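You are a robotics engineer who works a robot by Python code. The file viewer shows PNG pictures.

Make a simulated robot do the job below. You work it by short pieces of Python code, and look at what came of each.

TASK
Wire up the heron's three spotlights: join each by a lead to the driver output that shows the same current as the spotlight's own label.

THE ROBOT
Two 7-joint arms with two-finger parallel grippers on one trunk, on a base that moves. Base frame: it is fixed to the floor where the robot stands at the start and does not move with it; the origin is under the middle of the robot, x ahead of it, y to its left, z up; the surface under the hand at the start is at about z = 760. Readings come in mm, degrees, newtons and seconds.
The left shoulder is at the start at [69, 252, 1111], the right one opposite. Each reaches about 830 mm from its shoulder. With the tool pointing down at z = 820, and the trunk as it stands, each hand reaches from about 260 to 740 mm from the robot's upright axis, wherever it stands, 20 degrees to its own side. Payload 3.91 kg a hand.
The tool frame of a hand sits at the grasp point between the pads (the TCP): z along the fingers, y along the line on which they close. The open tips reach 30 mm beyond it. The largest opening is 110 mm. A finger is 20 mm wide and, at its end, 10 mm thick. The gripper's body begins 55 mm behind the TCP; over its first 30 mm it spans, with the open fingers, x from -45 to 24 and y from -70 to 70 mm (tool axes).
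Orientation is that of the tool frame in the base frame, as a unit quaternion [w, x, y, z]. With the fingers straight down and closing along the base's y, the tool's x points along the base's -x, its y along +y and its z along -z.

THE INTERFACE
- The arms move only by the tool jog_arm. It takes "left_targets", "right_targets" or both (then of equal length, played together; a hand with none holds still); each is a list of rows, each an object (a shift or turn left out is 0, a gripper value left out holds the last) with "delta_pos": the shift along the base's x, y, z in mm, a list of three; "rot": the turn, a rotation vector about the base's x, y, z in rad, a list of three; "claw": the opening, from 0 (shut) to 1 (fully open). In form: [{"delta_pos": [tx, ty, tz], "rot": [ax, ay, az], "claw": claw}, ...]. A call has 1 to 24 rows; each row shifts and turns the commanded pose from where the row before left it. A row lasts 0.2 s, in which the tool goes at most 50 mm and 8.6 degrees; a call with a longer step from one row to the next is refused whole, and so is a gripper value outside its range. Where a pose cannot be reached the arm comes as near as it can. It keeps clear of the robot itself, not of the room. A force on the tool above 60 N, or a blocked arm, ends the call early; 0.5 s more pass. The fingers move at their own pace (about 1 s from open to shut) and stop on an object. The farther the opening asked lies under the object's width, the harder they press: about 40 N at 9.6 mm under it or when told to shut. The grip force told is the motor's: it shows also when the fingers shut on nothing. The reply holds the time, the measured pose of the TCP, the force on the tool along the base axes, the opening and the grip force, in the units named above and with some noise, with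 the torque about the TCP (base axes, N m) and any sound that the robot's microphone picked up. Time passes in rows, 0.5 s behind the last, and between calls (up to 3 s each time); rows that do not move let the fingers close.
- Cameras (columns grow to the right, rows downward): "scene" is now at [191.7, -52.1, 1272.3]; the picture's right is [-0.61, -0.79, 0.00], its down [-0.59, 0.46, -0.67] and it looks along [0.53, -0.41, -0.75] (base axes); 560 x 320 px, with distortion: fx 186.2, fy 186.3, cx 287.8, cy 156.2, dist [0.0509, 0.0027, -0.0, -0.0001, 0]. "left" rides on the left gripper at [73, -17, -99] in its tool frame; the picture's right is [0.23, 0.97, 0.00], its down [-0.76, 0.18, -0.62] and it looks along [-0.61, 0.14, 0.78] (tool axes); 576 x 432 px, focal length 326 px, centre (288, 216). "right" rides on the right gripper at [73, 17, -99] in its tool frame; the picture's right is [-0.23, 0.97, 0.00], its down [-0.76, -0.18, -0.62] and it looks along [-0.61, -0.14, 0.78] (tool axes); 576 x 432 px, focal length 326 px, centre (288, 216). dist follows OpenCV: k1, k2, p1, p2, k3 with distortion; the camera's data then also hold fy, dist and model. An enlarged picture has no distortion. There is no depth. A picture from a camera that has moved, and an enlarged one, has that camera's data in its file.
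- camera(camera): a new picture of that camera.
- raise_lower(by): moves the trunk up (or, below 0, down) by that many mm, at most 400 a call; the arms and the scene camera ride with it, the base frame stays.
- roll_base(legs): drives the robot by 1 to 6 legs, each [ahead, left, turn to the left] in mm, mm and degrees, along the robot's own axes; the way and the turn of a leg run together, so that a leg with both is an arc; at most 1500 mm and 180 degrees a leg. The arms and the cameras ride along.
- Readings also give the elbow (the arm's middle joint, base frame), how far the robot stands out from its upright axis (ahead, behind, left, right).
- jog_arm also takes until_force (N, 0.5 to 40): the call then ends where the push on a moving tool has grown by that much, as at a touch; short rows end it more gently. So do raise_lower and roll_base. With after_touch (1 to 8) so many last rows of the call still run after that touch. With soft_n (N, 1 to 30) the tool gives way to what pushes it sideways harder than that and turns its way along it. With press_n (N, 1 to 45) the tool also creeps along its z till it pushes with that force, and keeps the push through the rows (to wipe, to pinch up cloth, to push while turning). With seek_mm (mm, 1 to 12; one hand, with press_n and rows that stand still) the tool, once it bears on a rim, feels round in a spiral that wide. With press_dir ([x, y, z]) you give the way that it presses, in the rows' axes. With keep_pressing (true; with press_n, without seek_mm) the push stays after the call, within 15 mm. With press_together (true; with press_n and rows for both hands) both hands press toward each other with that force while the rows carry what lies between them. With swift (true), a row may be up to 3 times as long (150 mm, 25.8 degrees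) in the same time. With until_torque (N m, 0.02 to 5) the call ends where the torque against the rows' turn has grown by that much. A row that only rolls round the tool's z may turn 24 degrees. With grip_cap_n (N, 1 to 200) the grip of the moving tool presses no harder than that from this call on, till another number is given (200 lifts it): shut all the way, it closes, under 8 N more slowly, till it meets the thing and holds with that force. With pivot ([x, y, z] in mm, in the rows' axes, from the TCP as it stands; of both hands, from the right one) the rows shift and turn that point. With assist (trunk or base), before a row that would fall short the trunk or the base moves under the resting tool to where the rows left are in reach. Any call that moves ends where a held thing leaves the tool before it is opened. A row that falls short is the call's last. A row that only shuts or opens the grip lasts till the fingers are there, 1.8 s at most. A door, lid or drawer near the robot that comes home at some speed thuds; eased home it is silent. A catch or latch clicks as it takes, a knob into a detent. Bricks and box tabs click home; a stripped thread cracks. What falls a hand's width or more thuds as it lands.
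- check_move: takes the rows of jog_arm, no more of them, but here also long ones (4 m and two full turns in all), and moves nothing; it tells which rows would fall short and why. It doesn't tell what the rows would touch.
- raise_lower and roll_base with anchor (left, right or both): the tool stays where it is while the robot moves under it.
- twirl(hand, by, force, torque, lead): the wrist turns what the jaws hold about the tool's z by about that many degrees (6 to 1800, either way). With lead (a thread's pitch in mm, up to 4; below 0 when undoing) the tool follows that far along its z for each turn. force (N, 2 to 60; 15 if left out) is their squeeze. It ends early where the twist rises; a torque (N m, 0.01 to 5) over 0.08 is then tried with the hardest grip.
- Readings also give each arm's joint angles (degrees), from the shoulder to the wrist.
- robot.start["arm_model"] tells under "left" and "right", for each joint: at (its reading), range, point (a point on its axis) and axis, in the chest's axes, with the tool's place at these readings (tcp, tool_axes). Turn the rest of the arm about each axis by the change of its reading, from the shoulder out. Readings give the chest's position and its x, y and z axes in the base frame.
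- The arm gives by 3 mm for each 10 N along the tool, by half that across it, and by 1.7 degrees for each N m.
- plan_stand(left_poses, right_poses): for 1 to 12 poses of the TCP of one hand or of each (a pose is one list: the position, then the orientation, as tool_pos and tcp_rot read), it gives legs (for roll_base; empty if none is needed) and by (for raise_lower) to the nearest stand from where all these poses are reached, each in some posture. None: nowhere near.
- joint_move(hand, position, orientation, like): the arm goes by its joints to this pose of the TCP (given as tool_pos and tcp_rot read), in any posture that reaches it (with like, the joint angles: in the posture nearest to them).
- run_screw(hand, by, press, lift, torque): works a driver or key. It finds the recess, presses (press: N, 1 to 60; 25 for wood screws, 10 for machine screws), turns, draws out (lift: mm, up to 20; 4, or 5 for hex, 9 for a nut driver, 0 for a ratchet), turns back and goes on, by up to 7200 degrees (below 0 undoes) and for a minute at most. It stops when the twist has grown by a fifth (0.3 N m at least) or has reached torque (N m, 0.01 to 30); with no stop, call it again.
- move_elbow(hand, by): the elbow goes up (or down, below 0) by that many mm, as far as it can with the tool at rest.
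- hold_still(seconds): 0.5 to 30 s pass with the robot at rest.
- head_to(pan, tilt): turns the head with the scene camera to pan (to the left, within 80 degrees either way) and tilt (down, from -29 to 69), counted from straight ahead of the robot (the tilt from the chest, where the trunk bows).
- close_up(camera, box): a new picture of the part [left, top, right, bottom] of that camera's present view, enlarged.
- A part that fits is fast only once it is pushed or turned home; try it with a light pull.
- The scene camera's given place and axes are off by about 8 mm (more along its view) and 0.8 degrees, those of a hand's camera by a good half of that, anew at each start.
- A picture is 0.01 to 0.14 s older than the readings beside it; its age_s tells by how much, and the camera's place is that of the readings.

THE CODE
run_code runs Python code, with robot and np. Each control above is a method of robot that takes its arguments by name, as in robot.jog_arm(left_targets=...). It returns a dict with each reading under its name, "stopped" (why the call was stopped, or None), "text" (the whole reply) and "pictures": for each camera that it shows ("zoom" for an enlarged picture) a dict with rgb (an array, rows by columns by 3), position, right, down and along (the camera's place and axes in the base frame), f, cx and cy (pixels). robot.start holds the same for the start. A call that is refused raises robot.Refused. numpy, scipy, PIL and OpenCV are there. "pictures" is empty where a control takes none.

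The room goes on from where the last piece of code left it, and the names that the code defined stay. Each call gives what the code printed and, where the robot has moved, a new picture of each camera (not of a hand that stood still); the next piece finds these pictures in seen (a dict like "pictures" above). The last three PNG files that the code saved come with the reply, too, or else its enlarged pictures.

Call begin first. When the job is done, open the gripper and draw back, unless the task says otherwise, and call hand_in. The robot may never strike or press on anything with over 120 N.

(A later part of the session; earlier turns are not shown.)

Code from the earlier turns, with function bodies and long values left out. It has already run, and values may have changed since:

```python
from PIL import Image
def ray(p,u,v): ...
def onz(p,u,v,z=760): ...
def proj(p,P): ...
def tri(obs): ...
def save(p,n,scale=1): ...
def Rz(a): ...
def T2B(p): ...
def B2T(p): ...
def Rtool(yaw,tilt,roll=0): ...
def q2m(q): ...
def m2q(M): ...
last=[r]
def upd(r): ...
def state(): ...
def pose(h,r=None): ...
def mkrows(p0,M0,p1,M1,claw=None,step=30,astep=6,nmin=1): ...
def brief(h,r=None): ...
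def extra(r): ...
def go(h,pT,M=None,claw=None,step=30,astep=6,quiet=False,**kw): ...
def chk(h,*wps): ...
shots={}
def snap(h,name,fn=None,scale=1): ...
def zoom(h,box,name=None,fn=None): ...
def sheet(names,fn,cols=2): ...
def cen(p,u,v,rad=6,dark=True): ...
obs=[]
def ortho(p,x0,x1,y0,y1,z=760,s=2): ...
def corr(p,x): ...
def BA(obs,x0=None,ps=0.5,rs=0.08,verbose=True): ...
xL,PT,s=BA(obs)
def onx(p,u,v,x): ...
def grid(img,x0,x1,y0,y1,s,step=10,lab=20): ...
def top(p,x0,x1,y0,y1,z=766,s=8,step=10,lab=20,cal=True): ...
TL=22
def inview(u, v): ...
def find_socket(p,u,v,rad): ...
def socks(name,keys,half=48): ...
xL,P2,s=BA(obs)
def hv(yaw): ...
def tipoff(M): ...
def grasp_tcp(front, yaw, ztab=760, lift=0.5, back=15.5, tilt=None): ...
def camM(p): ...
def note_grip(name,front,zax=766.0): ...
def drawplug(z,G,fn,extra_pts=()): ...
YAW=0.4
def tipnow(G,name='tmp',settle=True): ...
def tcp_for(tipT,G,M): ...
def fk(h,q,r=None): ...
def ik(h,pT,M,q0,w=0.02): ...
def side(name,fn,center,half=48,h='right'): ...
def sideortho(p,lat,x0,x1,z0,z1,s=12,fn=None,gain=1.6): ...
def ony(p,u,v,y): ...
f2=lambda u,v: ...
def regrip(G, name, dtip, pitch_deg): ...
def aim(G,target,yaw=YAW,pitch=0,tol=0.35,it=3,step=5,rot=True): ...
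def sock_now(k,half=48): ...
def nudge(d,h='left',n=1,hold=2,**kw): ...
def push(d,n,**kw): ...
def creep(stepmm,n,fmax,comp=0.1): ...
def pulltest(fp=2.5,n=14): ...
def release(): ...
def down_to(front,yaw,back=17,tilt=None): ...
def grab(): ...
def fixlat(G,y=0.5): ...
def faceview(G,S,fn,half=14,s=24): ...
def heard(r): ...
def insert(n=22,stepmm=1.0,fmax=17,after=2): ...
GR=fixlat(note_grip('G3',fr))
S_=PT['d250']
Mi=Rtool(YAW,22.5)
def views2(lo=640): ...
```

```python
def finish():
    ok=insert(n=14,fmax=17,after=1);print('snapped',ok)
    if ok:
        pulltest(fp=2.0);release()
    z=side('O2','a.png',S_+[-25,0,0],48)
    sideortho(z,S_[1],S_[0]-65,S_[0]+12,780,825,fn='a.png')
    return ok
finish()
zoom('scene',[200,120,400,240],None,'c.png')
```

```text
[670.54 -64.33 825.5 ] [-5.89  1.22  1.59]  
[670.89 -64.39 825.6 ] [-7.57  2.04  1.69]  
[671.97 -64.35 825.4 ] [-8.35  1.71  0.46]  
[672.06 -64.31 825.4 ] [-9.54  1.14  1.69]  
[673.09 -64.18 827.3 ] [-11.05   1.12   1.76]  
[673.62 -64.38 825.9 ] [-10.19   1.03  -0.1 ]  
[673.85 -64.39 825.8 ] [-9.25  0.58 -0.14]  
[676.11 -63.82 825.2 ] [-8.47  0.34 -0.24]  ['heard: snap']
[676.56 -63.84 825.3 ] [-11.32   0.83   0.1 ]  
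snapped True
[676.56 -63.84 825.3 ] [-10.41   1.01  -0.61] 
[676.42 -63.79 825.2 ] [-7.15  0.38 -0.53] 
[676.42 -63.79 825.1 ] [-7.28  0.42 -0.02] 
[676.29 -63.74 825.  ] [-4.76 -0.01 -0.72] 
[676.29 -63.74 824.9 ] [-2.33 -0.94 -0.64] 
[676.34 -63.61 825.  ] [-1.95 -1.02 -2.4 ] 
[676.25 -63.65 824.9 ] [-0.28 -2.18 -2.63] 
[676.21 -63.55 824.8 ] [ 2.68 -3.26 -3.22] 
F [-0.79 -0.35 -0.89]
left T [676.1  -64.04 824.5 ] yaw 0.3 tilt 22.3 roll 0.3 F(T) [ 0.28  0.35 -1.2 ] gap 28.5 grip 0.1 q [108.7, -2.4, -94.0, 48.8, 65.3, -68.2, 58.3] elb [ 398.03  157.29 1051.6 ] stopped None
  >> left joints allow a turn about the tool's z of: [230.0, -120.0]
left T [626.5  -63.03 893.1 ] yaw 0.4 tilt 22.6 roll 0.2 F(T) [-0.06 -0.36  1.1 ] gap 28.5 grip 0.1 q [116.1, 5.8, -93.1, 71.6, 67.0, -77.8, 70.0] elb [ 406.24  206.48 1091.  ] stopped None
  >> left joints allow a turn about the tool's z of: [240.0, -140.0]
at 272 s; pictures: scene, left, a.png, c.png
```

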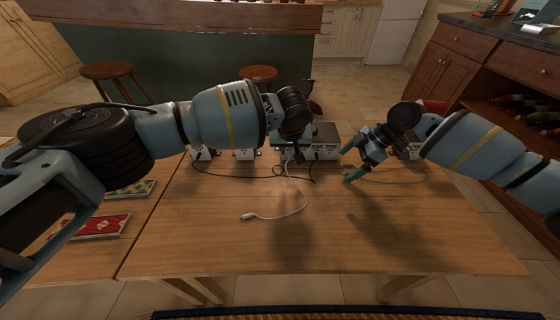

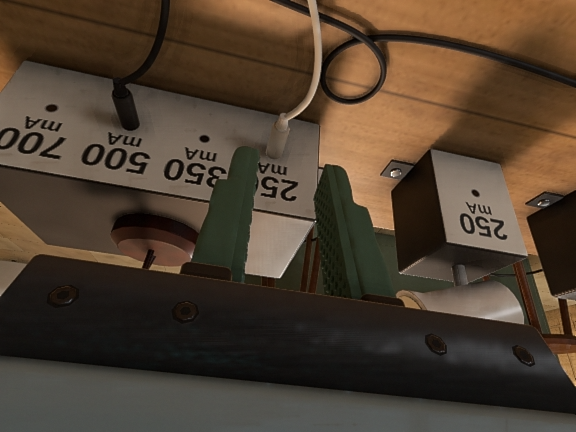

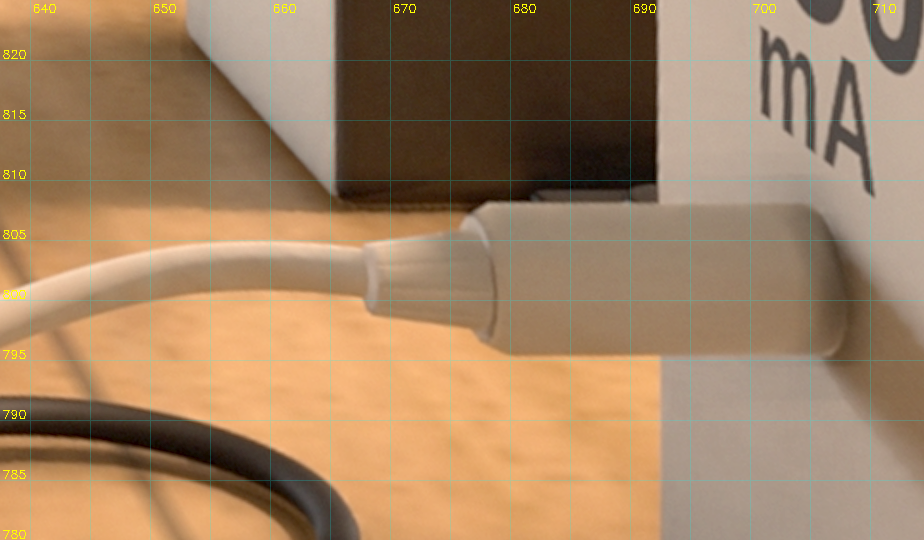

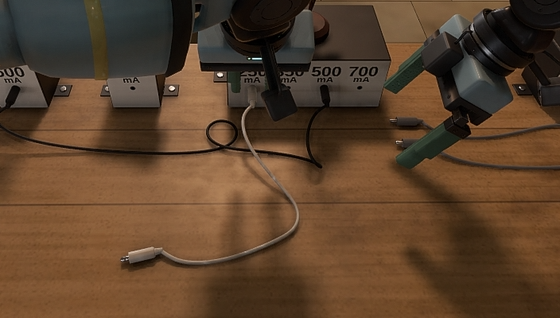

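```python
go('right',[540,-290,950],Rtool(80,25),quiet=True)
go('right',[480,-330,990],Rtool(70,20),quiet=True)
go('left',[520,60,920],Rtool(0,0),quiet=True)
r=upd(robot.roll_base(legs=[[0,-110,0]]));brief('left');brief('right');extra(r);print(B2T(r['robot x, y, heading'][:2]+[0]),r['robot x, y, heading'])
go('left',[470,45,885],Rtool(0,-12),claw=0.7);state()
snap('left','W0');zoom('left',[220,70,380,190],'W0z')
Image.fromarray(top(shots['W0z'],430,510,10,110)).save('b.png')
g,M=grasp_tcp([467.5,73.4],104.4,back=17)
chk('left',(g+[0,0,50],M),(g,M))
```

```text
left T [517.25 -52.45 919.3 ] yaw 0.2 tilt 0.1 roll -0.1 F(T) [-0.32  0.95 -0.8 ] gap 28.5 grip 0.1 q [116.0, 28.6, -87.0, 96.7, 87.8, -91.8, 69.0] elb [ 375.72  222.67 1098.6 ] stopped None
right T [ 477.75 -439.47  989.5 ] yaw 70.3 tilt 20.2 roll 0.1 F(T) [ 0.61 -0.39  0.8 ] gap 110.1 grip 0.0 q [107.8, 64.0, -66.6, 112.2, 98.6, -85.7, -22.9] elb [ 231.91 -698.13 1091.  ] stopped None
[  -1.55 -153.61    0.  ] [-63.9, -139.7, -24.6]
left T [470.84  46.64 883.2 ] yaw -0.0 tilt -12.2 roll -0.1 F(T) [0.11 0.49 0.2 ] gap 76.7 grip 0.0 q [110.8, 43.4, -87.5, 102.9, 94.4, -94.3, 60.3] elb [ 331.42  297.08 1079.  ] stopped None
  >> left joints allow a turn about the tool's z of: [230.0, -110.0]
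every row is in reach
at 281 s; pictures: scene, right, left, b.png
```

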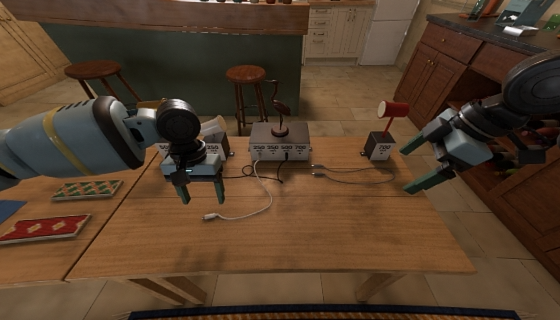

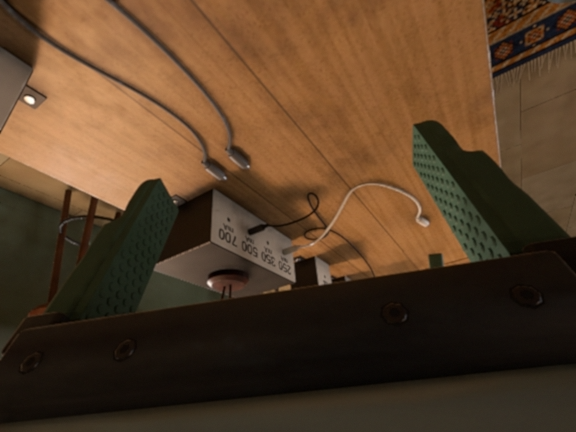

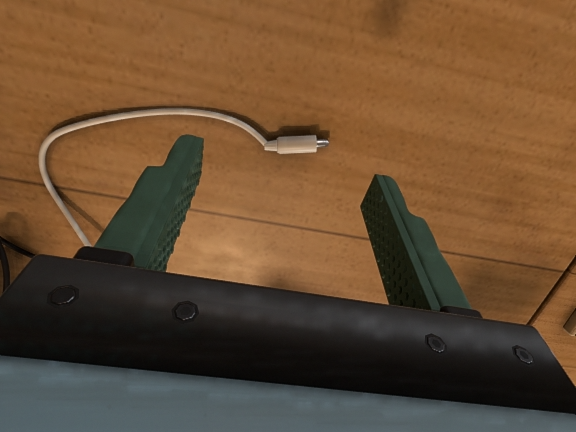

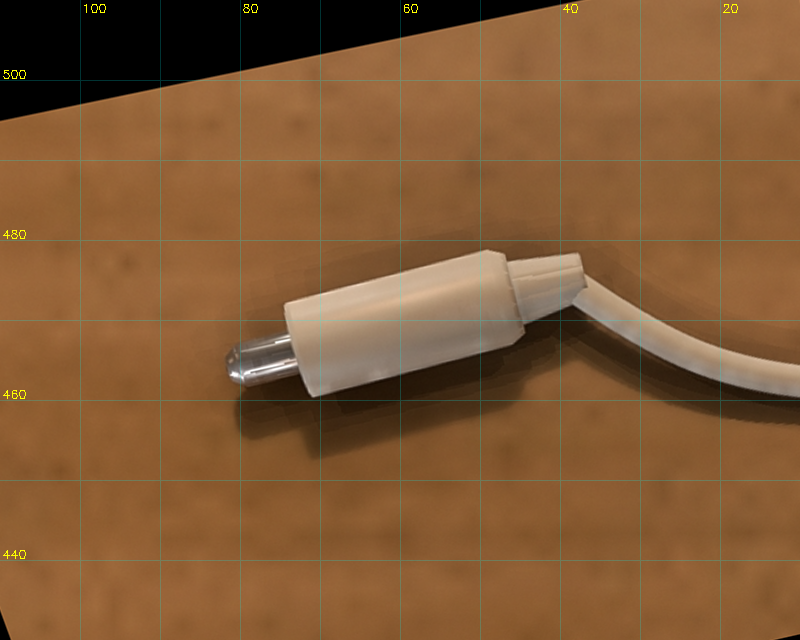

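```python
fr,yw=[467.0,73.0],104.6
g,M=grasp_tcp(fr,yw,back=17)
go('left',g+[0,0,50],M,claw=0.27)
z=down_to(fr,yw);save(z,'a.png')
```

```text
left T [471.08  45.11 842.5 ] yaw 104.8 tilt 21.8 roll 0.2 F(T) [-0.14 -0.17  0.5 ] gap 29.8 grip 0.1 q [97.2, 33.4, -78.4, 102.7, 69.4, -114.9, 171.5] elb [ 347.86  248.36 1012.  ] stopped None
  >> left joints allow a turn about the tool's z of: [340.0, 0.0]
err [ 0.18 -2.35 -4.84]
left T [474.38  46.79 792.2 ] yaw 104.5 tilt 21.9 roll 0.2 F(T) [ 0.35 -0.28  0.  ] gap 29.8 grip 0.1 q [95.5, 32.7, -84.3, 98.8, 66.3, -107.8, 170.5] elb [344.92 245.85 998.3 ] stopped None
stopped in row 9 (left hand): the force on the tool changed by as much as was asked; the commanded pose now lies on the row's line, as far along as the tool got err [-0.26 -1.12 -0.14]
at 291 s; pictures: scene, left, a.png
```

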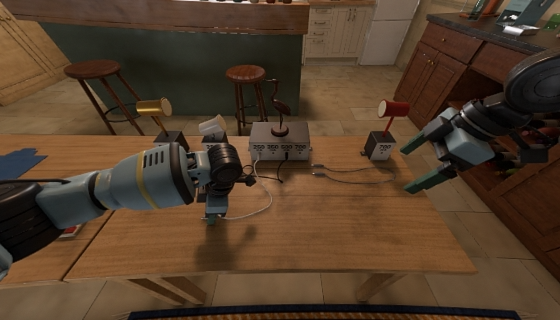

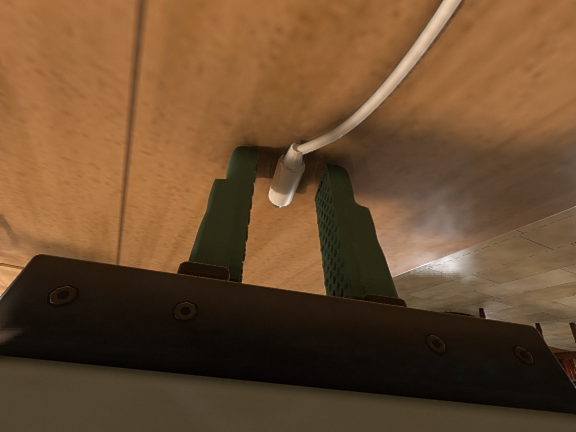

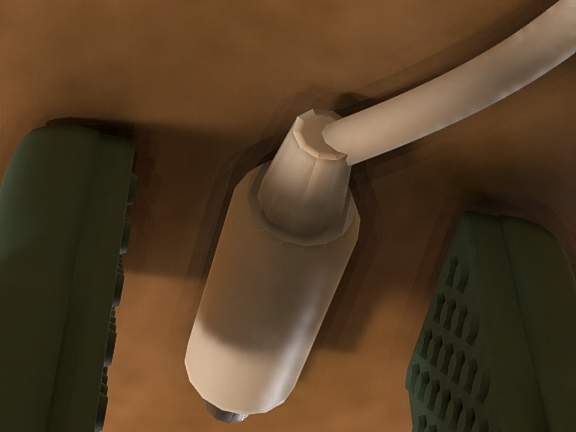

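```python
grab()
GR=fixlat(note_grip('G3',fr))
drawplug(shots['G3z'],GR,'a.png')
p=B2T(pose('left')[0])
go('left',p+[0,0,30],step=10,quiet=True)
go('left',[540,80,845],Rtool(55,TL),step=12,astep=4,quiet=True)
go('left',[615,101,845],Rtool(YAW,TL),step=12,astep=4)
zoom('scene',[140,120,340,240],None,'c.png')
r=upd(robot.roll_base(legs=[[0,140,0]],anchor='left'));brief('left');brief('right');extra(r);print(B2T(r['robot x, y, heading'][:2]+[0]),r['robot x, y, heading'])
chk('right',([540,-150,930],Rtool(80,25)),([595,-85,865],Rtool(83,30)))
snap('left','tmp');drawplug(zoom('left',[230,125,350,215]),GR,'b.png')
```

```text
left T [474.38  46.79 792.2 ] yaw 104.5 tilt 21.9 roll 0.2 F(T) [ 0.13 -0.05 -1.  ] gap 10.8 grip 40.0 q [95.5, 32.7, -84.3, 98.8, 66.3, -107.8, 170.5] elb [344.92 245.85 998.3 ] stopped None
{'tip_tool': array([-23.72,  -0.  ,  37.89]), 'ax_tool': array([-0.93, -0.  ,  0.38]), 'tip_cam': array([ -5.48,  -6.07, 170.52]), 'ax_cam': array([-0.21,  0.47,  0.86])}
left T [614.76 101.52 845.4 ] yaw 0.5 tilt 21.8 roll -0.2 F(T) [-0.02 -0.45 -0.4 ] gap 10.8 grip 40.0 q [109.1, 45.9, -91.8, 93.3, 65.0, -68.0, 53.9] elb [ 321.03  311.07 1069.5 ] stopped None
  >> left joints allow a turn about the tool's z of: [230.0, -120.0]
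left T [615.05 102.09 844.8 ] yaw 0.5 tilt 21.8 roll -0.2 F(T) [ 0.1  -0.72 -0.9 ] gap 10.8 grip 39.8 q [108.9, 27.4, -92.1, 88.5, 61.3, -73.9, 67.1] elb [ 378.89  356.42 1062.2 ] stopped None
right T [ 480.17 -299.6   989.2 ] yaw 70.0 tilt 20.2 roll -0.1 F(T) [-0.01 -0.22  0.1 ] gap 110.1 grip 0.0 q [107.5, 64.0, -66.8, 112.2, 98.4, -85.4, -23.0] elb [ 228.94 -557.48 1094.7 ] stopped None
[ -4.58 -13.31   0.  ] [-9.6, -10.3, -25.0]
every row is in reach
at 304 s; pictures: scene, right, left, a.png, c.png, b.png
```

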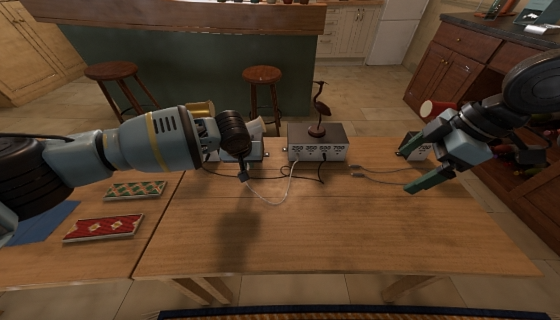

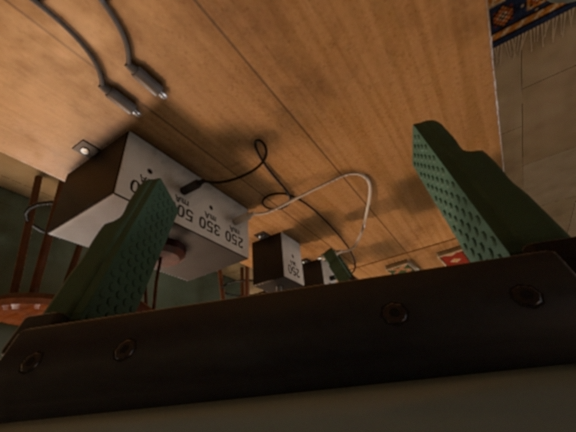

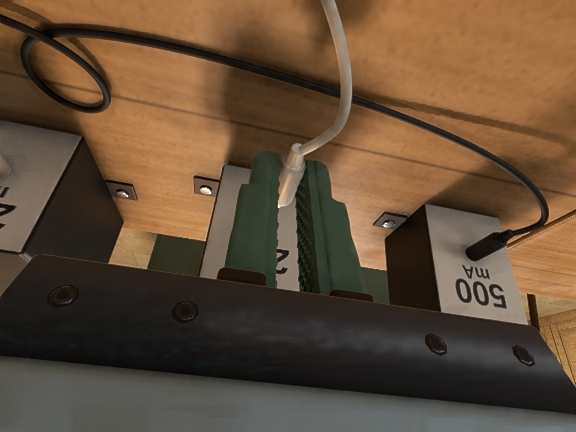

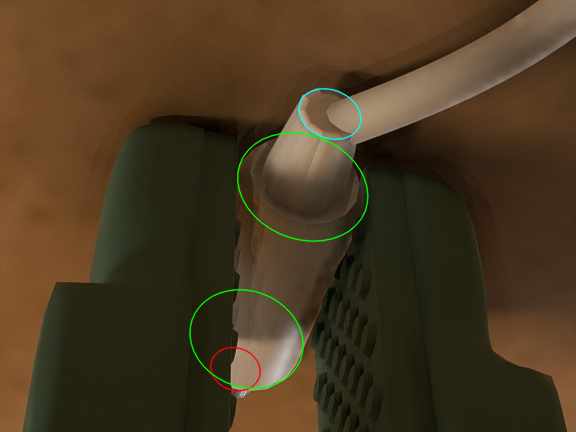

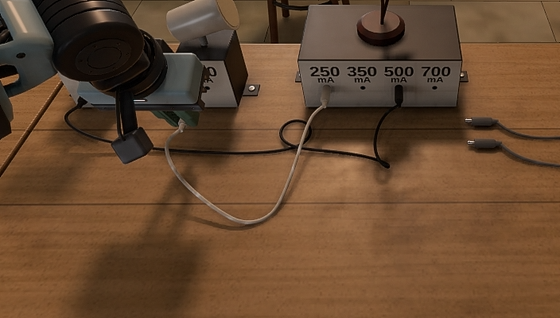

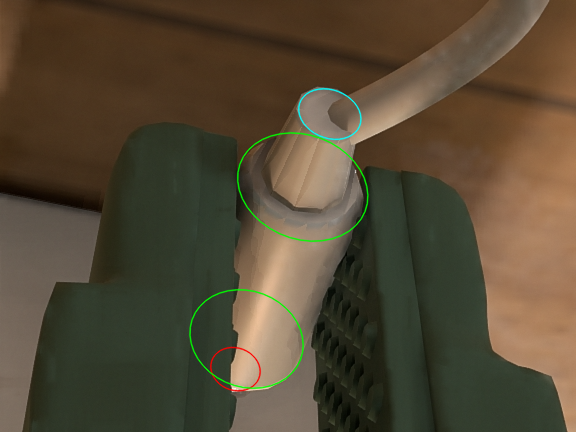

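```python
S_=PT['s250'];Mi=Rtool(YAW,22.0)
go('left',tcp_for(S_+[-22,0,4],GR,Mi),Mi,step=8,astep=3,quiet=True)
go('left',tcp_for(S_+[-10,0,0],GR,Mi),Mi,step=5,astep=3)
go('right',[540,-150,940],Rtool(80,25),quiet=True)
go('right',[590,-85,868],Rtool(83,30),step=20)
views2()
```

```text
left T [657.07  99.67 822.5 ] yaw 0.5 tilt 22.3 roll 0.5 F(T) [-0.14 -0.17 -0.4 ] gap 10.8 grip 40.1 q [106.9, 21.9, -91.7, 75.1, 61.3, -69.9, 60.2] elb [ 386.32  326.45 1047.5 ] stopped None
  >> left joints allow a turn about the tool's z of: [240.0, -160.0]
right T [589.41 -84.47 867.2 ] yaw 82.9 tilt 30.0 roll -0.0 F(T) [-0.15 -1.38  0.3 ] gap 110.1 grip 0.1 q [99.1, 26.6, -73.5, 80.4, 88.6, -69.2, -35.8] elb [ 360.96 -394.49 1019.7 ] stopped None
  >> right joints allow a turn about the tool's z of: [210.0, -130.0]
tip-socket [-11.13  -1.33  -1.76] ax [ 1.    0.01 -0.  ]
left T [656.84  99.68 822.6 ] yaw 0.5 tilt 22.3 roll 0.6 F(T) [-0.53  0.2  -0.3 ] gap 10.8 grip 39.6 q [107.0, 21.9, -91.7, 75.3, 61.3, -69.9, 60.3] elb [ 386.32  326.45 1047.5 ] stopped None
at 311 s; pictures: scene, right, left, b.png, a.png
```

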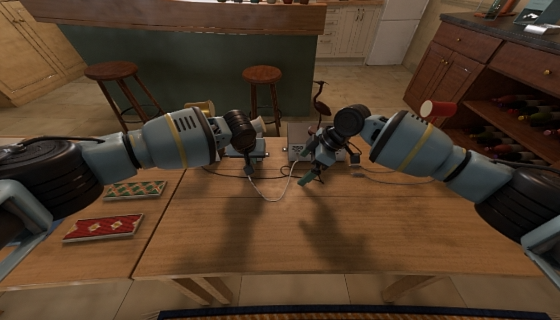

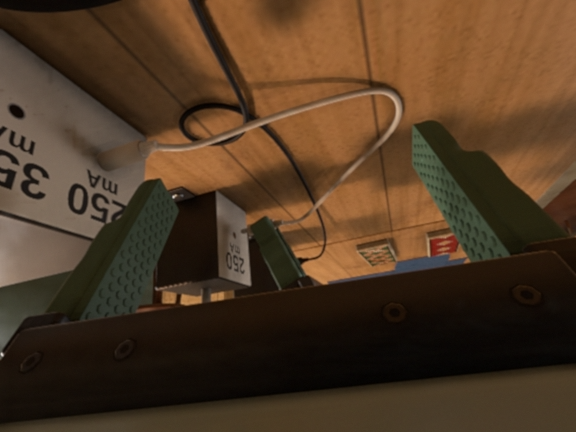

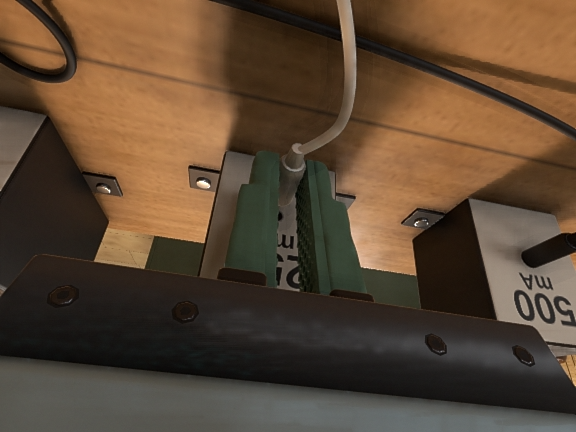

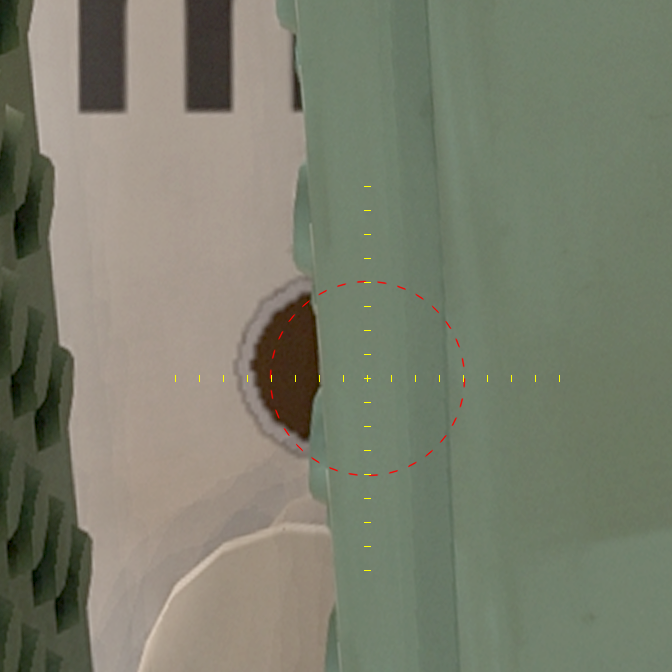

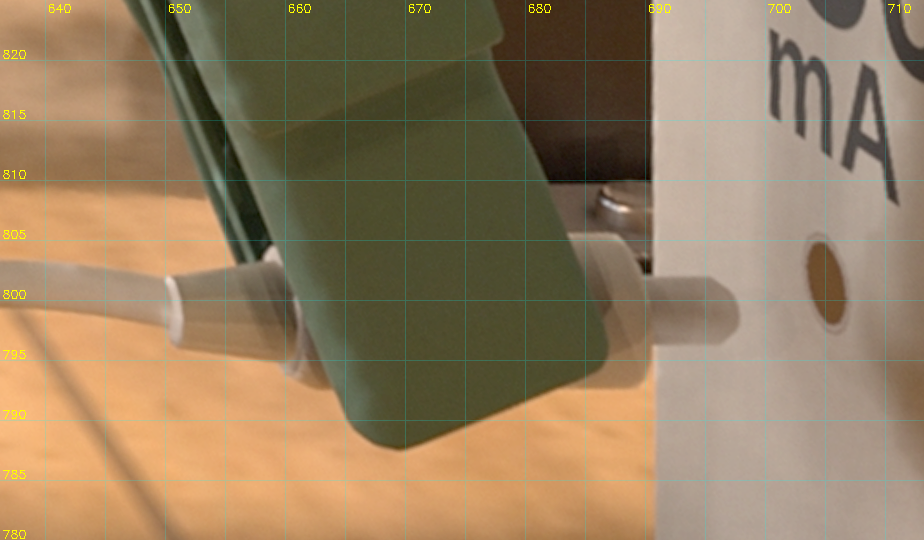

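```python
nudge([5,1.2,1.7],n=3,hold=3)
views2()
```

```text
tip-socket [-4.84  1.47  0.87] ax [1.   0.01 0.  ]
left T [661.04 100.34 827.5 ] yaw 0.5 tilt 22.3 roll 0.6 F(T) [ 0.11  0.49 -1.5 ] gap 10.8 grip 40.4 q [107.2, 21.6, -91.3, 74.0, 61.8, -69.9, 59.2] elb [ 386.07  328.97 1051.1 ] stopped None
at 313 s; pictures: scene, left, b.png, a.png
```

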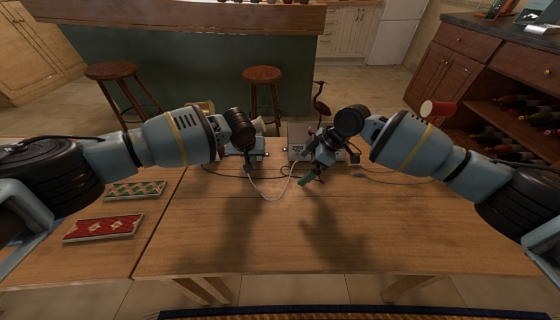

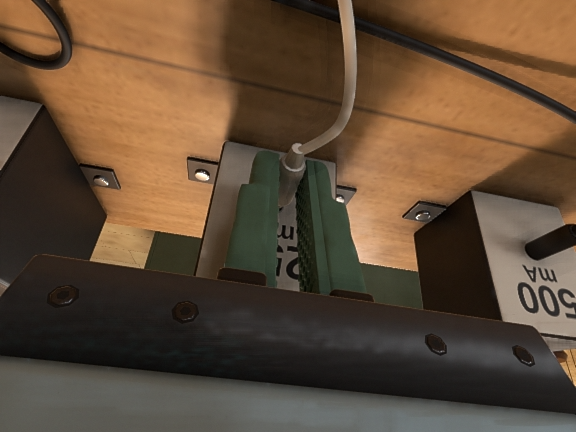

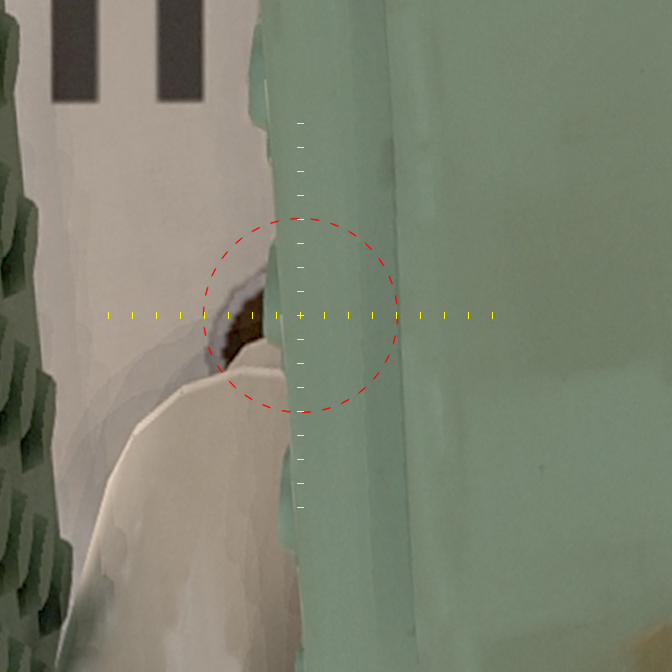

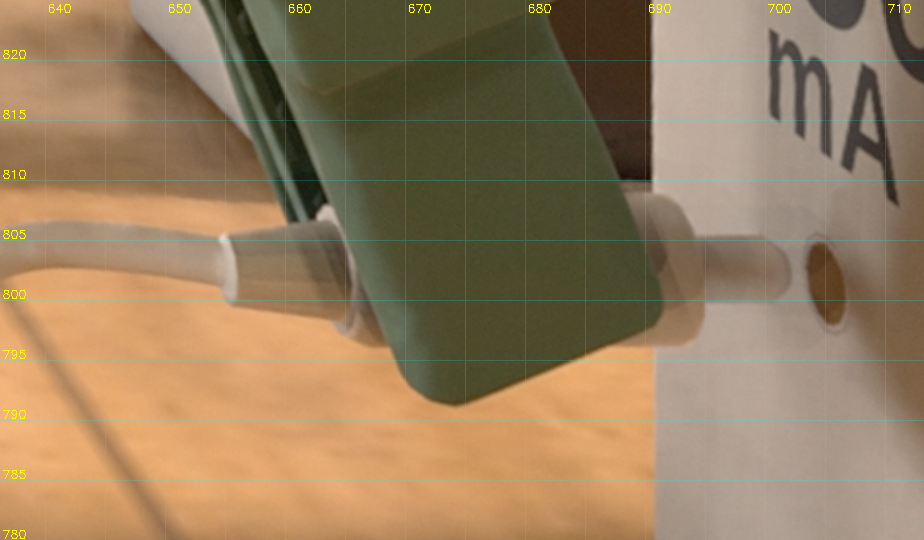

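```python
nudge([1.2,-0.2,-0.8],hold=3)
views2()
```

```text
tip-socket [-4.06 -0.55  0.65] ax [1.   0.01 0.  ]
left T [662.73 100.22 827.2 ] yaw 0.5 tilt 22.3 roll 0.6 F(T) [ 0.65 -0.48  0.2 ] gap 10.8 grip 39.9 q [107.1, 21.4, -91.3, 73.6, 61.8, -69.7, 59.0] elb [ 384.65  325.27 1051.  ] stopped None
at 315 s; pictures: scene, b.png, a.png
```

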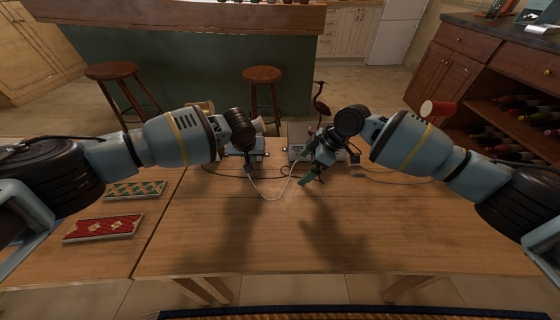

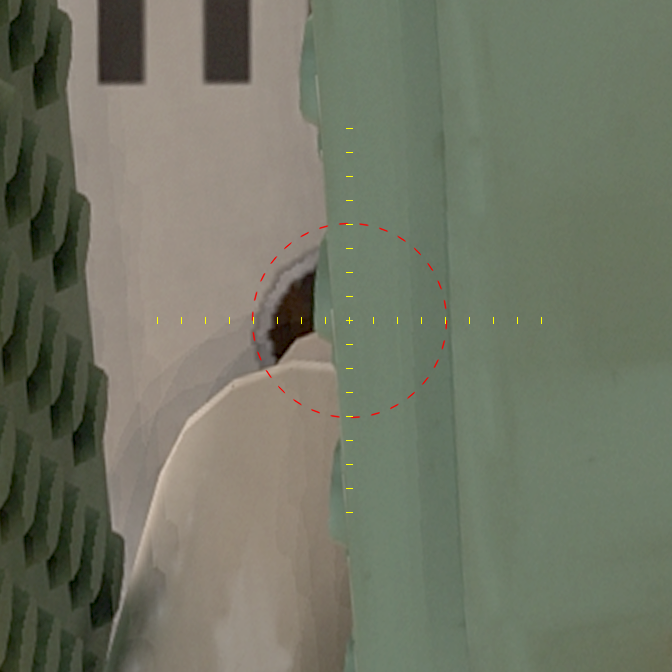

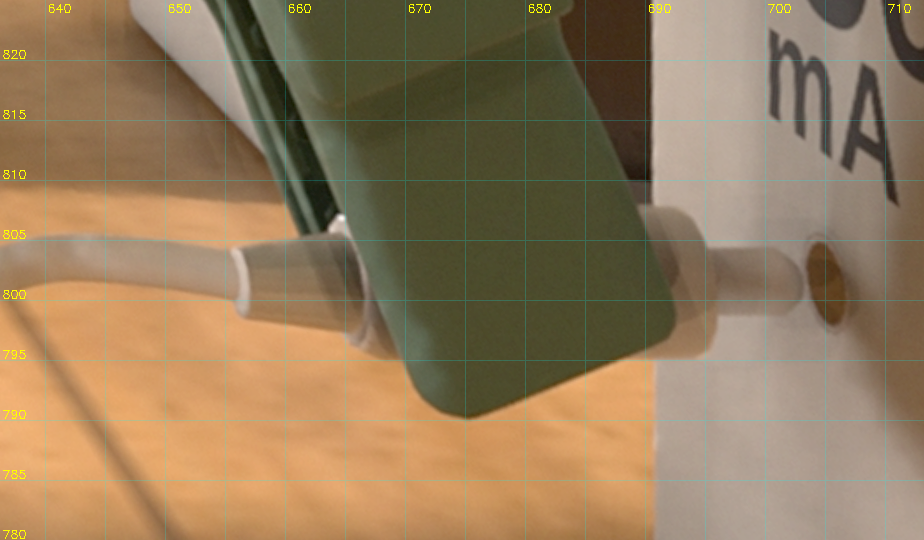

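```python
insert(n=9,fmax=5)
views2()
```

```text
[663.18  99.22 825.3 ] [-0.17  0.07 -0.25]  
[663.13 100.07 826.  ] [ 0.03 -0.03 -0.15]  
[664.32 100.6  826.  ] [-0.42 -0.22 -0.01]  
[664.85 100.62 826.  ] [-1.43  0.43 -0.02]  
[667.08 100.3  825.2 ] [-3.49  0.41  0.04]  
[667.62 100.32 825.2 ] [-3.82  0.97  0.12]  
[667.22 100.47 825.7 ] [-4.4   0.51 -0.07]  
[667.74 101.03 825.5 ] [-5.03  0.42  0.44]  
tip-socket [ 1.59 -0.12  1.11] ax [ 1.    0.01 -0.  ]
left T [667.74 101.03 825.5 ] yaw 0.4 tilt 22.0 roll 0.6 F(T) [-5.14  1.22  0.3 ] gap 10.8 grip 40.4 q [107.0, 20.4, -90.9, 71.2, 62.4, -69.5, 57.3] elb [ 389.79  318.91 1049.1 ] stopped None
at 322 s; pictures: scene, left, b.png, a.png
```

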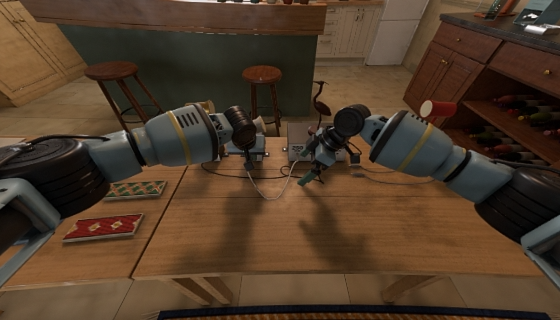

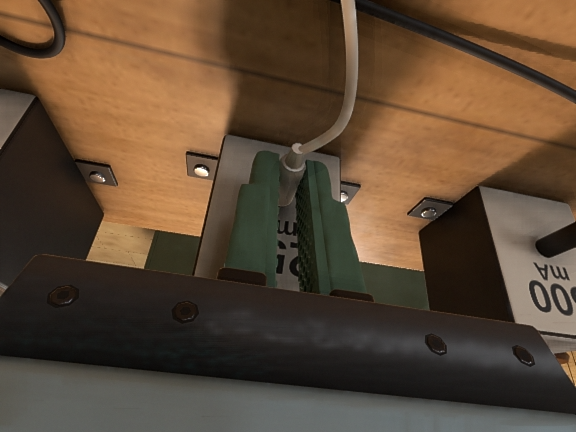

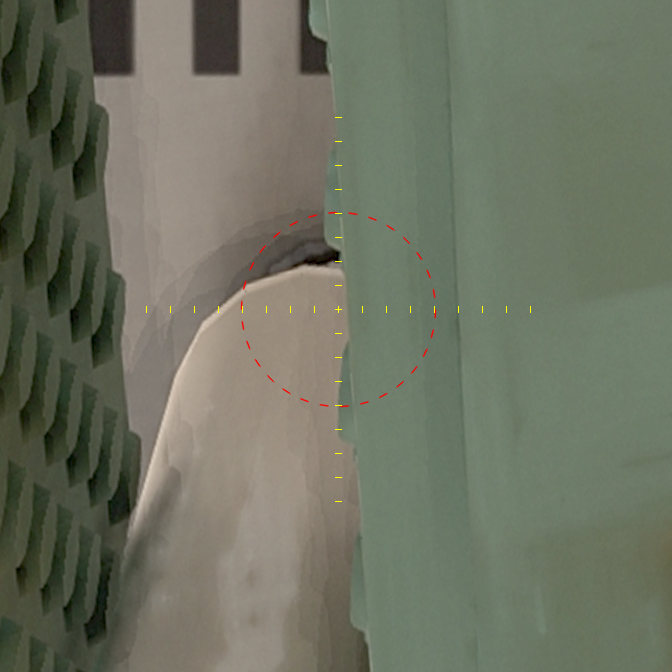

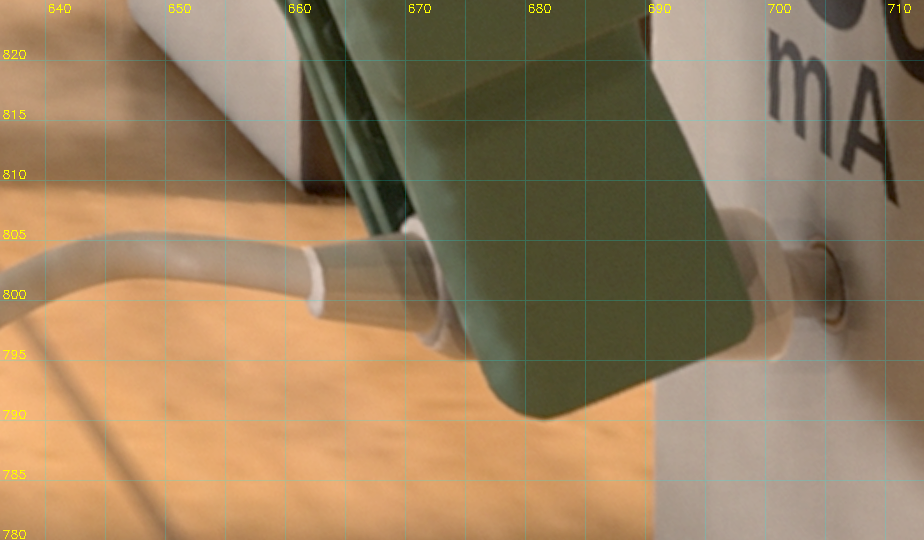

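```python
ok=finish()
if ok:
    go('right',[530,-150,950],Rtool(80,25),quiet=True)
    go('right',[440,-330,1020],Rtool(40,15))
    go('left',[540,200,960],Rtool(0,15))
    zoom('scene',[180,110,460,240],None,'c.png')
```

```text
[668.13 100.88 825.5 ] [-7.53  1.7   0.96]  
[668.32 100.96 825.6 ] [-7.22  0.91  0.43]  
[669.88  99.9  825.4 ] [-9.2   0.59 -0.1 ]  
[670.98 100.39 826.2 ] [-10.63   0.93   0.49]  
[671.29 100.42 826.2 ] [-11.63   1.51   0.75]  
[673.44 100.5  825.8 ] [-8.68  1.25 -0.48]  ['heard: snap']
[675.4  101.27 825.5 ] [-8.9  -0.11  0.15]  
snapped True
[675.4  101.27 825.5 ] [-9.09 -0.68  0.45] 
[675.49 101.31 825.5 ] [-7.62 -0.69 -1.41] 
[675.4  101.27 825.4 ] [-5.08 -1.76 -2.34] 
[675.31 101.23 825.4 ] [-2.67 -0.44 -2.58] 
[675.31 101.23 825.4 ] [-2.85 -0.34 -2.51] 
[675.27 101.32 825.3 ] [-0.34 -2.39 -3.11] 
[675.23 101.41 825.2 ] [ 2.49 -2.57 -3.92] 
F [-0.74 -0.59  0.87]
left T [673.48 101.4  824.3 ] yaw 0.5 tilt 21.9 roll 0.6 F(T) [-0.08  0.18 -0.5 ] gap 28.8 grip 0.1 q [106.8, 19.7, -90.4, 69.2, 62.6, -69.2, 56.0] elb [ 387.37  314.01 1050.4 ] stopped None
  >> left joints allow a turn about the tool's z of: [230.0, -160.0]
left T [621.62 100.86 895.8 ] yaw 0.4 tilt 22.3 roll 0.4 F(T) [ 0.81 -0.84 -0.8 ] gap 28.8 grip 0.0 q [113.7, 27.3, -90.1, 89.2, 65.1, -78.2, 65.7] elb [ 381.77  355.84 1087.7 ] stopped None
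  >> left joints allow a turn about the tool's z of: [240.0, -160.0]
right T [ 442.81 -328.05 1020.9 ] yaw 39.9 tilt 14.9 roll 0.2 F(T) [ 0.32  0.25 -0.2 ] gap 110.1 grip 0.1 q [111.0, 69.8, -64.7, 121.5, 94.9, -92.4, 11.1] elb [ 198.88 -571.84 1108.9 ] stopped None
  >> right joints allow a turn about the tool's z of: [160.0, -180.0]
left T [540.16 202.18 959.4 ] yaw 0.1 tilt 15.3 roll -0.2 F(T) [0.11 0.49 0.6 ] gap 28.8 grip 0.0 q [117.4, 47.6, -83.9, 108.8, 77.5, -87.8, 61.8] elb [ 318.38  458.65 1116.5 ] stopped None
  >> left joints allow a turn about the tool's z of: [230.0, -110.0]
at 341 s; pictures: scene, right, left, a.png, c.png
```

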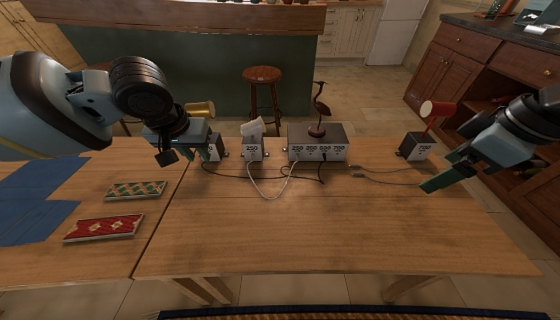

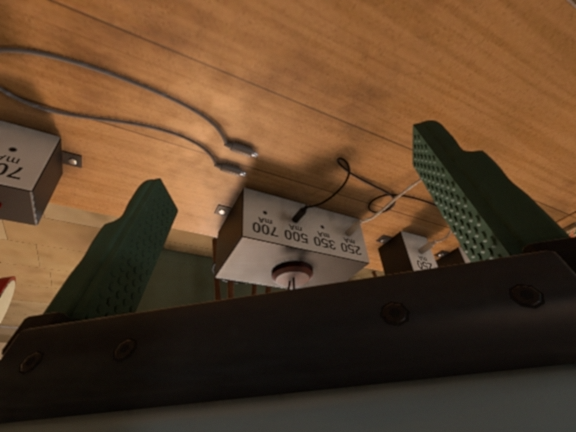

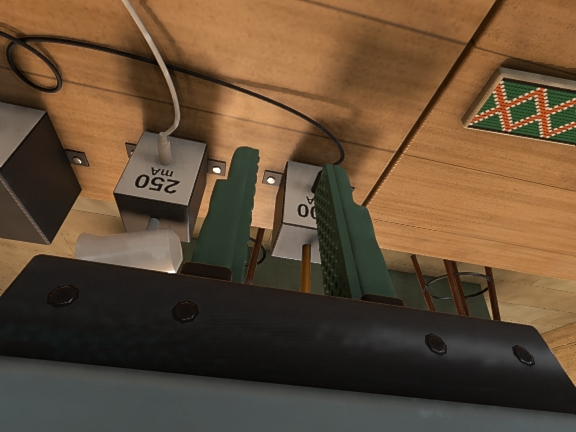

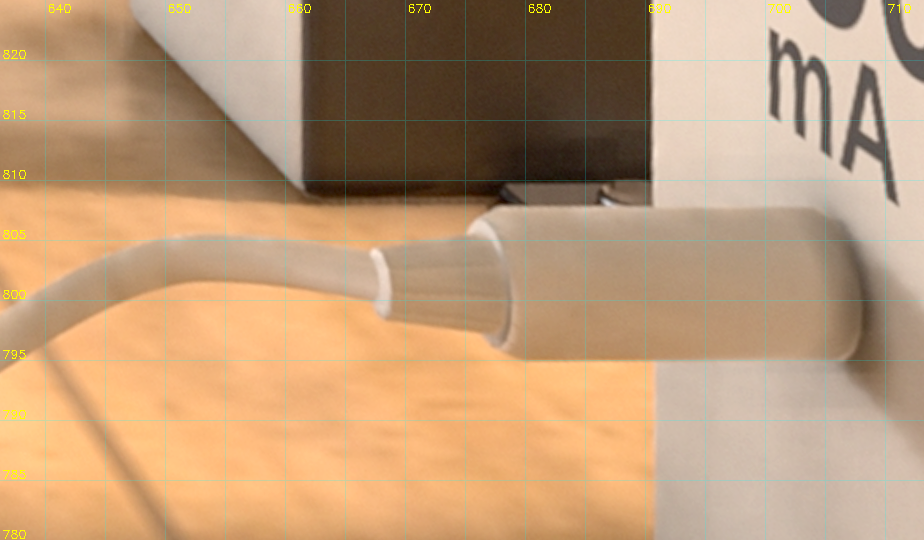

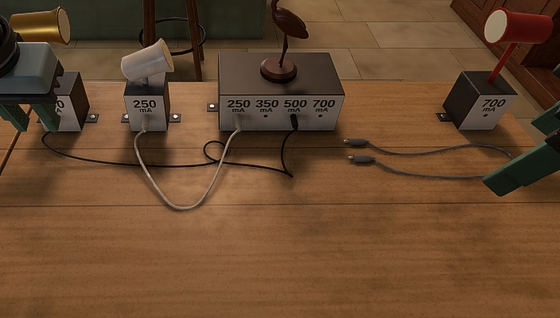

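```python
b0=B2T(last[0]['robot x, y, heading'][:2]+[0])[1];print(b0)
for bl in(-300,-380,-460,-540):
    print('base',bl);sh=np.array([0,b0-bl,0])
    for h,pT,M,q0 in(('left',[635,-290,792],Rtool(88,22),[105,15,-90,70,65,-100,150]),('left',[672,-290,792],Rtool(88,22),[105,15,-90,70,65,-100,150]),('left',[676,-214,825],Rtool(0,22),[108,20,-90,70,62,-70,60]),('left',[676,-520,825],Rtool(0,22),[108,20,-90,70,62,-70,60]),('right',[610,-385,855],Rtool(85,30),[100,30,-73,75,95,-72,-45]),('right',[610,-690,855],Rtool(85,30),[100,30,-73,75,95,-72,-45])):
        q,e,el=ik(h,np.array(pT)+sh,M,np.array(q0,float));print('  ',h,pT,q.round(0),'%.1f'%e)
```

```text
-13.314189987246474
base -300
   left [635, -290, 792] [104. -21. -90.  13.  64. -88. 126.] 10.9
   left [672, -290, 792] [105. -21. -93.  11.  67. -83. 123.] 33.9
   left [676, -214, 825] [107.  16. -91.  66.  63. -69.  56.] 0.0
   left [676, -520, 825] [105. -21. -90.  34.  58. -58.  62.] 71.8
   right [610, -385, 855] [100.  25. -75.  73.  92. -69. -44.] 0.0
   right [610, -690, 855] [ 97.  48. -67.  57. 104. -83. -82.] 0.0
base -380
   left [635, -290, 792] [104.  -2. -91.  39.  65. -93. 132.] 0.0
   left [672, -290, 792] [105. -14. -92.  11.  66. -85. 117.] 10.7
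   left [676, -214, 825] [107.  27. -90.  72.  64. -67.  52.] 0.0
   left [676, -520, 825] [106. -21. -90.  27.  62. -63.  55.] 26.1
   right [610, -385, 855] [101.  14. -76.  67.  89. -67. -39.] 0.0
   right [610, -690, 855] [ 97.  45. -68.  67. 102. -78. -70.] 0.0
base -460
   left [635, -290, 792] [104.  12. -91.  53.  65. -93. 132.] 0.0
   left [672, -290, 792] [105.   1. -91.  30.  65. -88. 120.] 0.0
   left [676, -214, 825] [106.  36. -89.  75.  67. -64.  44.] 0.0
   left [676, -520, 825] [107. -11. -90.  36.  63. -68.  54.] 0.0
   right [610, -385, 855] [102.   2. -78.  55.  88. -66. -38.] 0.0
   right [610, -690, 855] [ 97.  40. -71.  73.  98. -74. -59.] 0.0
base -540
   left [635, -290, 792] [104.  23. -91.  60.  65. -91. 129.] 0.0
   left [672, -290, 792] [105.  14. -91.  41.  65. -88. 119.] 0.0
   left [676, -214, 825] [105.  44. -88.  73.  70. -62.  34.] 0.0
   left [676, -520, 825] [107.   5. -91.  57.  62. -70.  58.] 0.0
   right [610, -385, 855] [105. -15. -78.  33.  90. -64. -43.] 0.0
   right [610, -690, 855] [ 99.  32. -73.  74.  95. -71. -50.] 0.0
at 341 s; pictures: none, as the robot has not moved
```

```python
r=upd(robot.roll_base(legs=[[14,-470,0]]));brief('left');brief('right');extra(r);print(B2T(r['robot x, y, heading'][:2]+[0]),r['robot x, y, heading'])
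PT['s700']=np.array([706.,-521,800.5])
V=[('N1',[600,-500,860],Rtool(0,22)),('N2',[580,-420,880],Rtool(-35,15)),('N3',[590,-260,880],Rtool(0,15))]
chk('left',*[(p,M) for _,p,M in V])
```

```text
left T [ 549.96 -261.63  958.9 ] yaw 0.1 tilt 15.2 roll -0.2 F(T) [ 0.54  1.01 -0.1 ] gap 28.8 grip 0.0 q [117.4, 47.5, -83.9, 108.6, 77.6, -87.9, 61.8] elb [ 328.76   -4.03 1114.  ] stopped None
right T [ 448.78 -792.37 1021.1 ] yaw 39.9 tilt 14.9 roll 0.2 F(T) [-0.11  0.5  -1.5 ] gap 110.1 grip 0.1 q [109.2, 69.3, -62.2, 121.5, 94.6, -93.3, 11.2] elb [  210.74 -1034.63  1105.4 ] stopped None
[   4.02 -478.87    0.  ] [-191.1, -439.1, -25.1]
every row is in reach
at 346 s; pictures: scene, right, left
```

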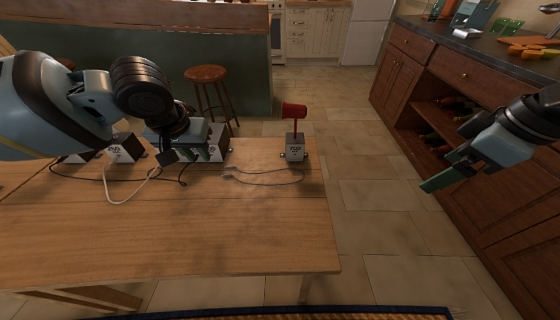

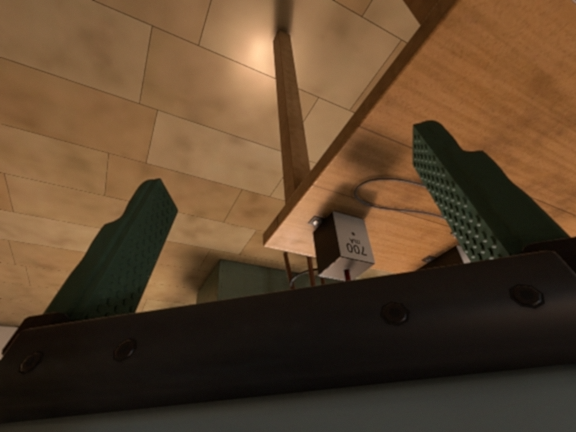

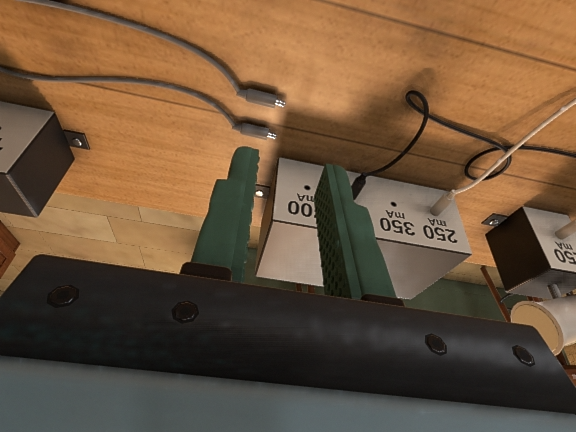

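```python
upd(robot.jog_arm(left_targets=[{'claw':1}]))
V=[('N1',[600,-500,860],Rtool(0,22)),('N2',[580,-420,880],Rtool(-35,15)),('N4',[590,-500,890],Rtool(15,10)),('N3',[590,-260,880],Rtool(0,15))]
zs=[]
for n,p,M in V:
    r=go('left',p,M,quiet=True)
    if r['stopped']: break
    zs+=socks(n,['s700','d700','d350'])
xL2,P2,s=BA(obs)
sheet(['N1','N2','N4','N3'],'a.png')
go('left',[620,-295,905],Rtool(0,-5));snap('left','W0')
u,v=proj(corr(shots['W0'],xL),T2B([652,-280,766]));zoom('left',[u-80,v-60,u+80,v+60],'W0z')
Image.fromarray(top(shots['W0z'],610,705,-330,-225)).save('b.png')
```

```text
N1 s700 on face [ 700.   -519.1   802.62] dia 6.7
N2 s700 on face [ 700.   -513.09  803.75] dia 6.7
N4 s700 on face [ 700.   -520.08  805.43] dia 6.9
N3 d700 on face [ 700.   -215.03  801.62] dia 6.7
cam [-0.3  -2.35 -2.9   0.06  0.13  0.08] sd [0.63 1.26 0.98 0.11 0.11 0.07] rms 0.39837008452769823
bf [517.66 244.99 766.08] [1.26 1.23 3.61]
bn [482.47 226.61 765.37] [0.87 1.15 3.49]
d250 [702.49 -64.22 799.05] [0.53 0.53 1.45]
d350 [ 702.85 -114.2   799.28] [0.6  0.52 1.45]
d500 [ 703.02 -164.12  799.5 ] [0.66 0.52 1.47]
d700 [ 703.35 -213.93  799.73] [0.74 0.6  1.48]
s250 [701.18 100.95 798.67] [0.54 0.56 1.5 ]
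s500 [699.07 261.09 798.83] [1.04 0.53 1.54]
s700 [ 709.4  -519.13  797.13] [1.12 0.85 1.64]
scA [737.7  148.11 763.46] [1.36 0.89 1.83]
scB [737.45 214.22 763.3 ] [1.56 0.65 1.97]
scC [733.59  55.12 767.2 ] [5.91 3.81 5.1 ]
left T [ 622.16 -294.72  906.2 ] yaw 0.1 tilt -5.4 roll -0.1 F(T) [ 0.36 -0.06  0.  ] gap 109.5 grip 0.0 q [114.9, 26.7, -85.3, 68.2, 89.1, -95.2, 42.6] elb [ 393.38 -108.59 1091.7 ] stopped None
  >> left joints allow a turn about the tool's z of: [210.0, -130.0]
at 359 s; pictures: scene, left, a.png, b.png
```

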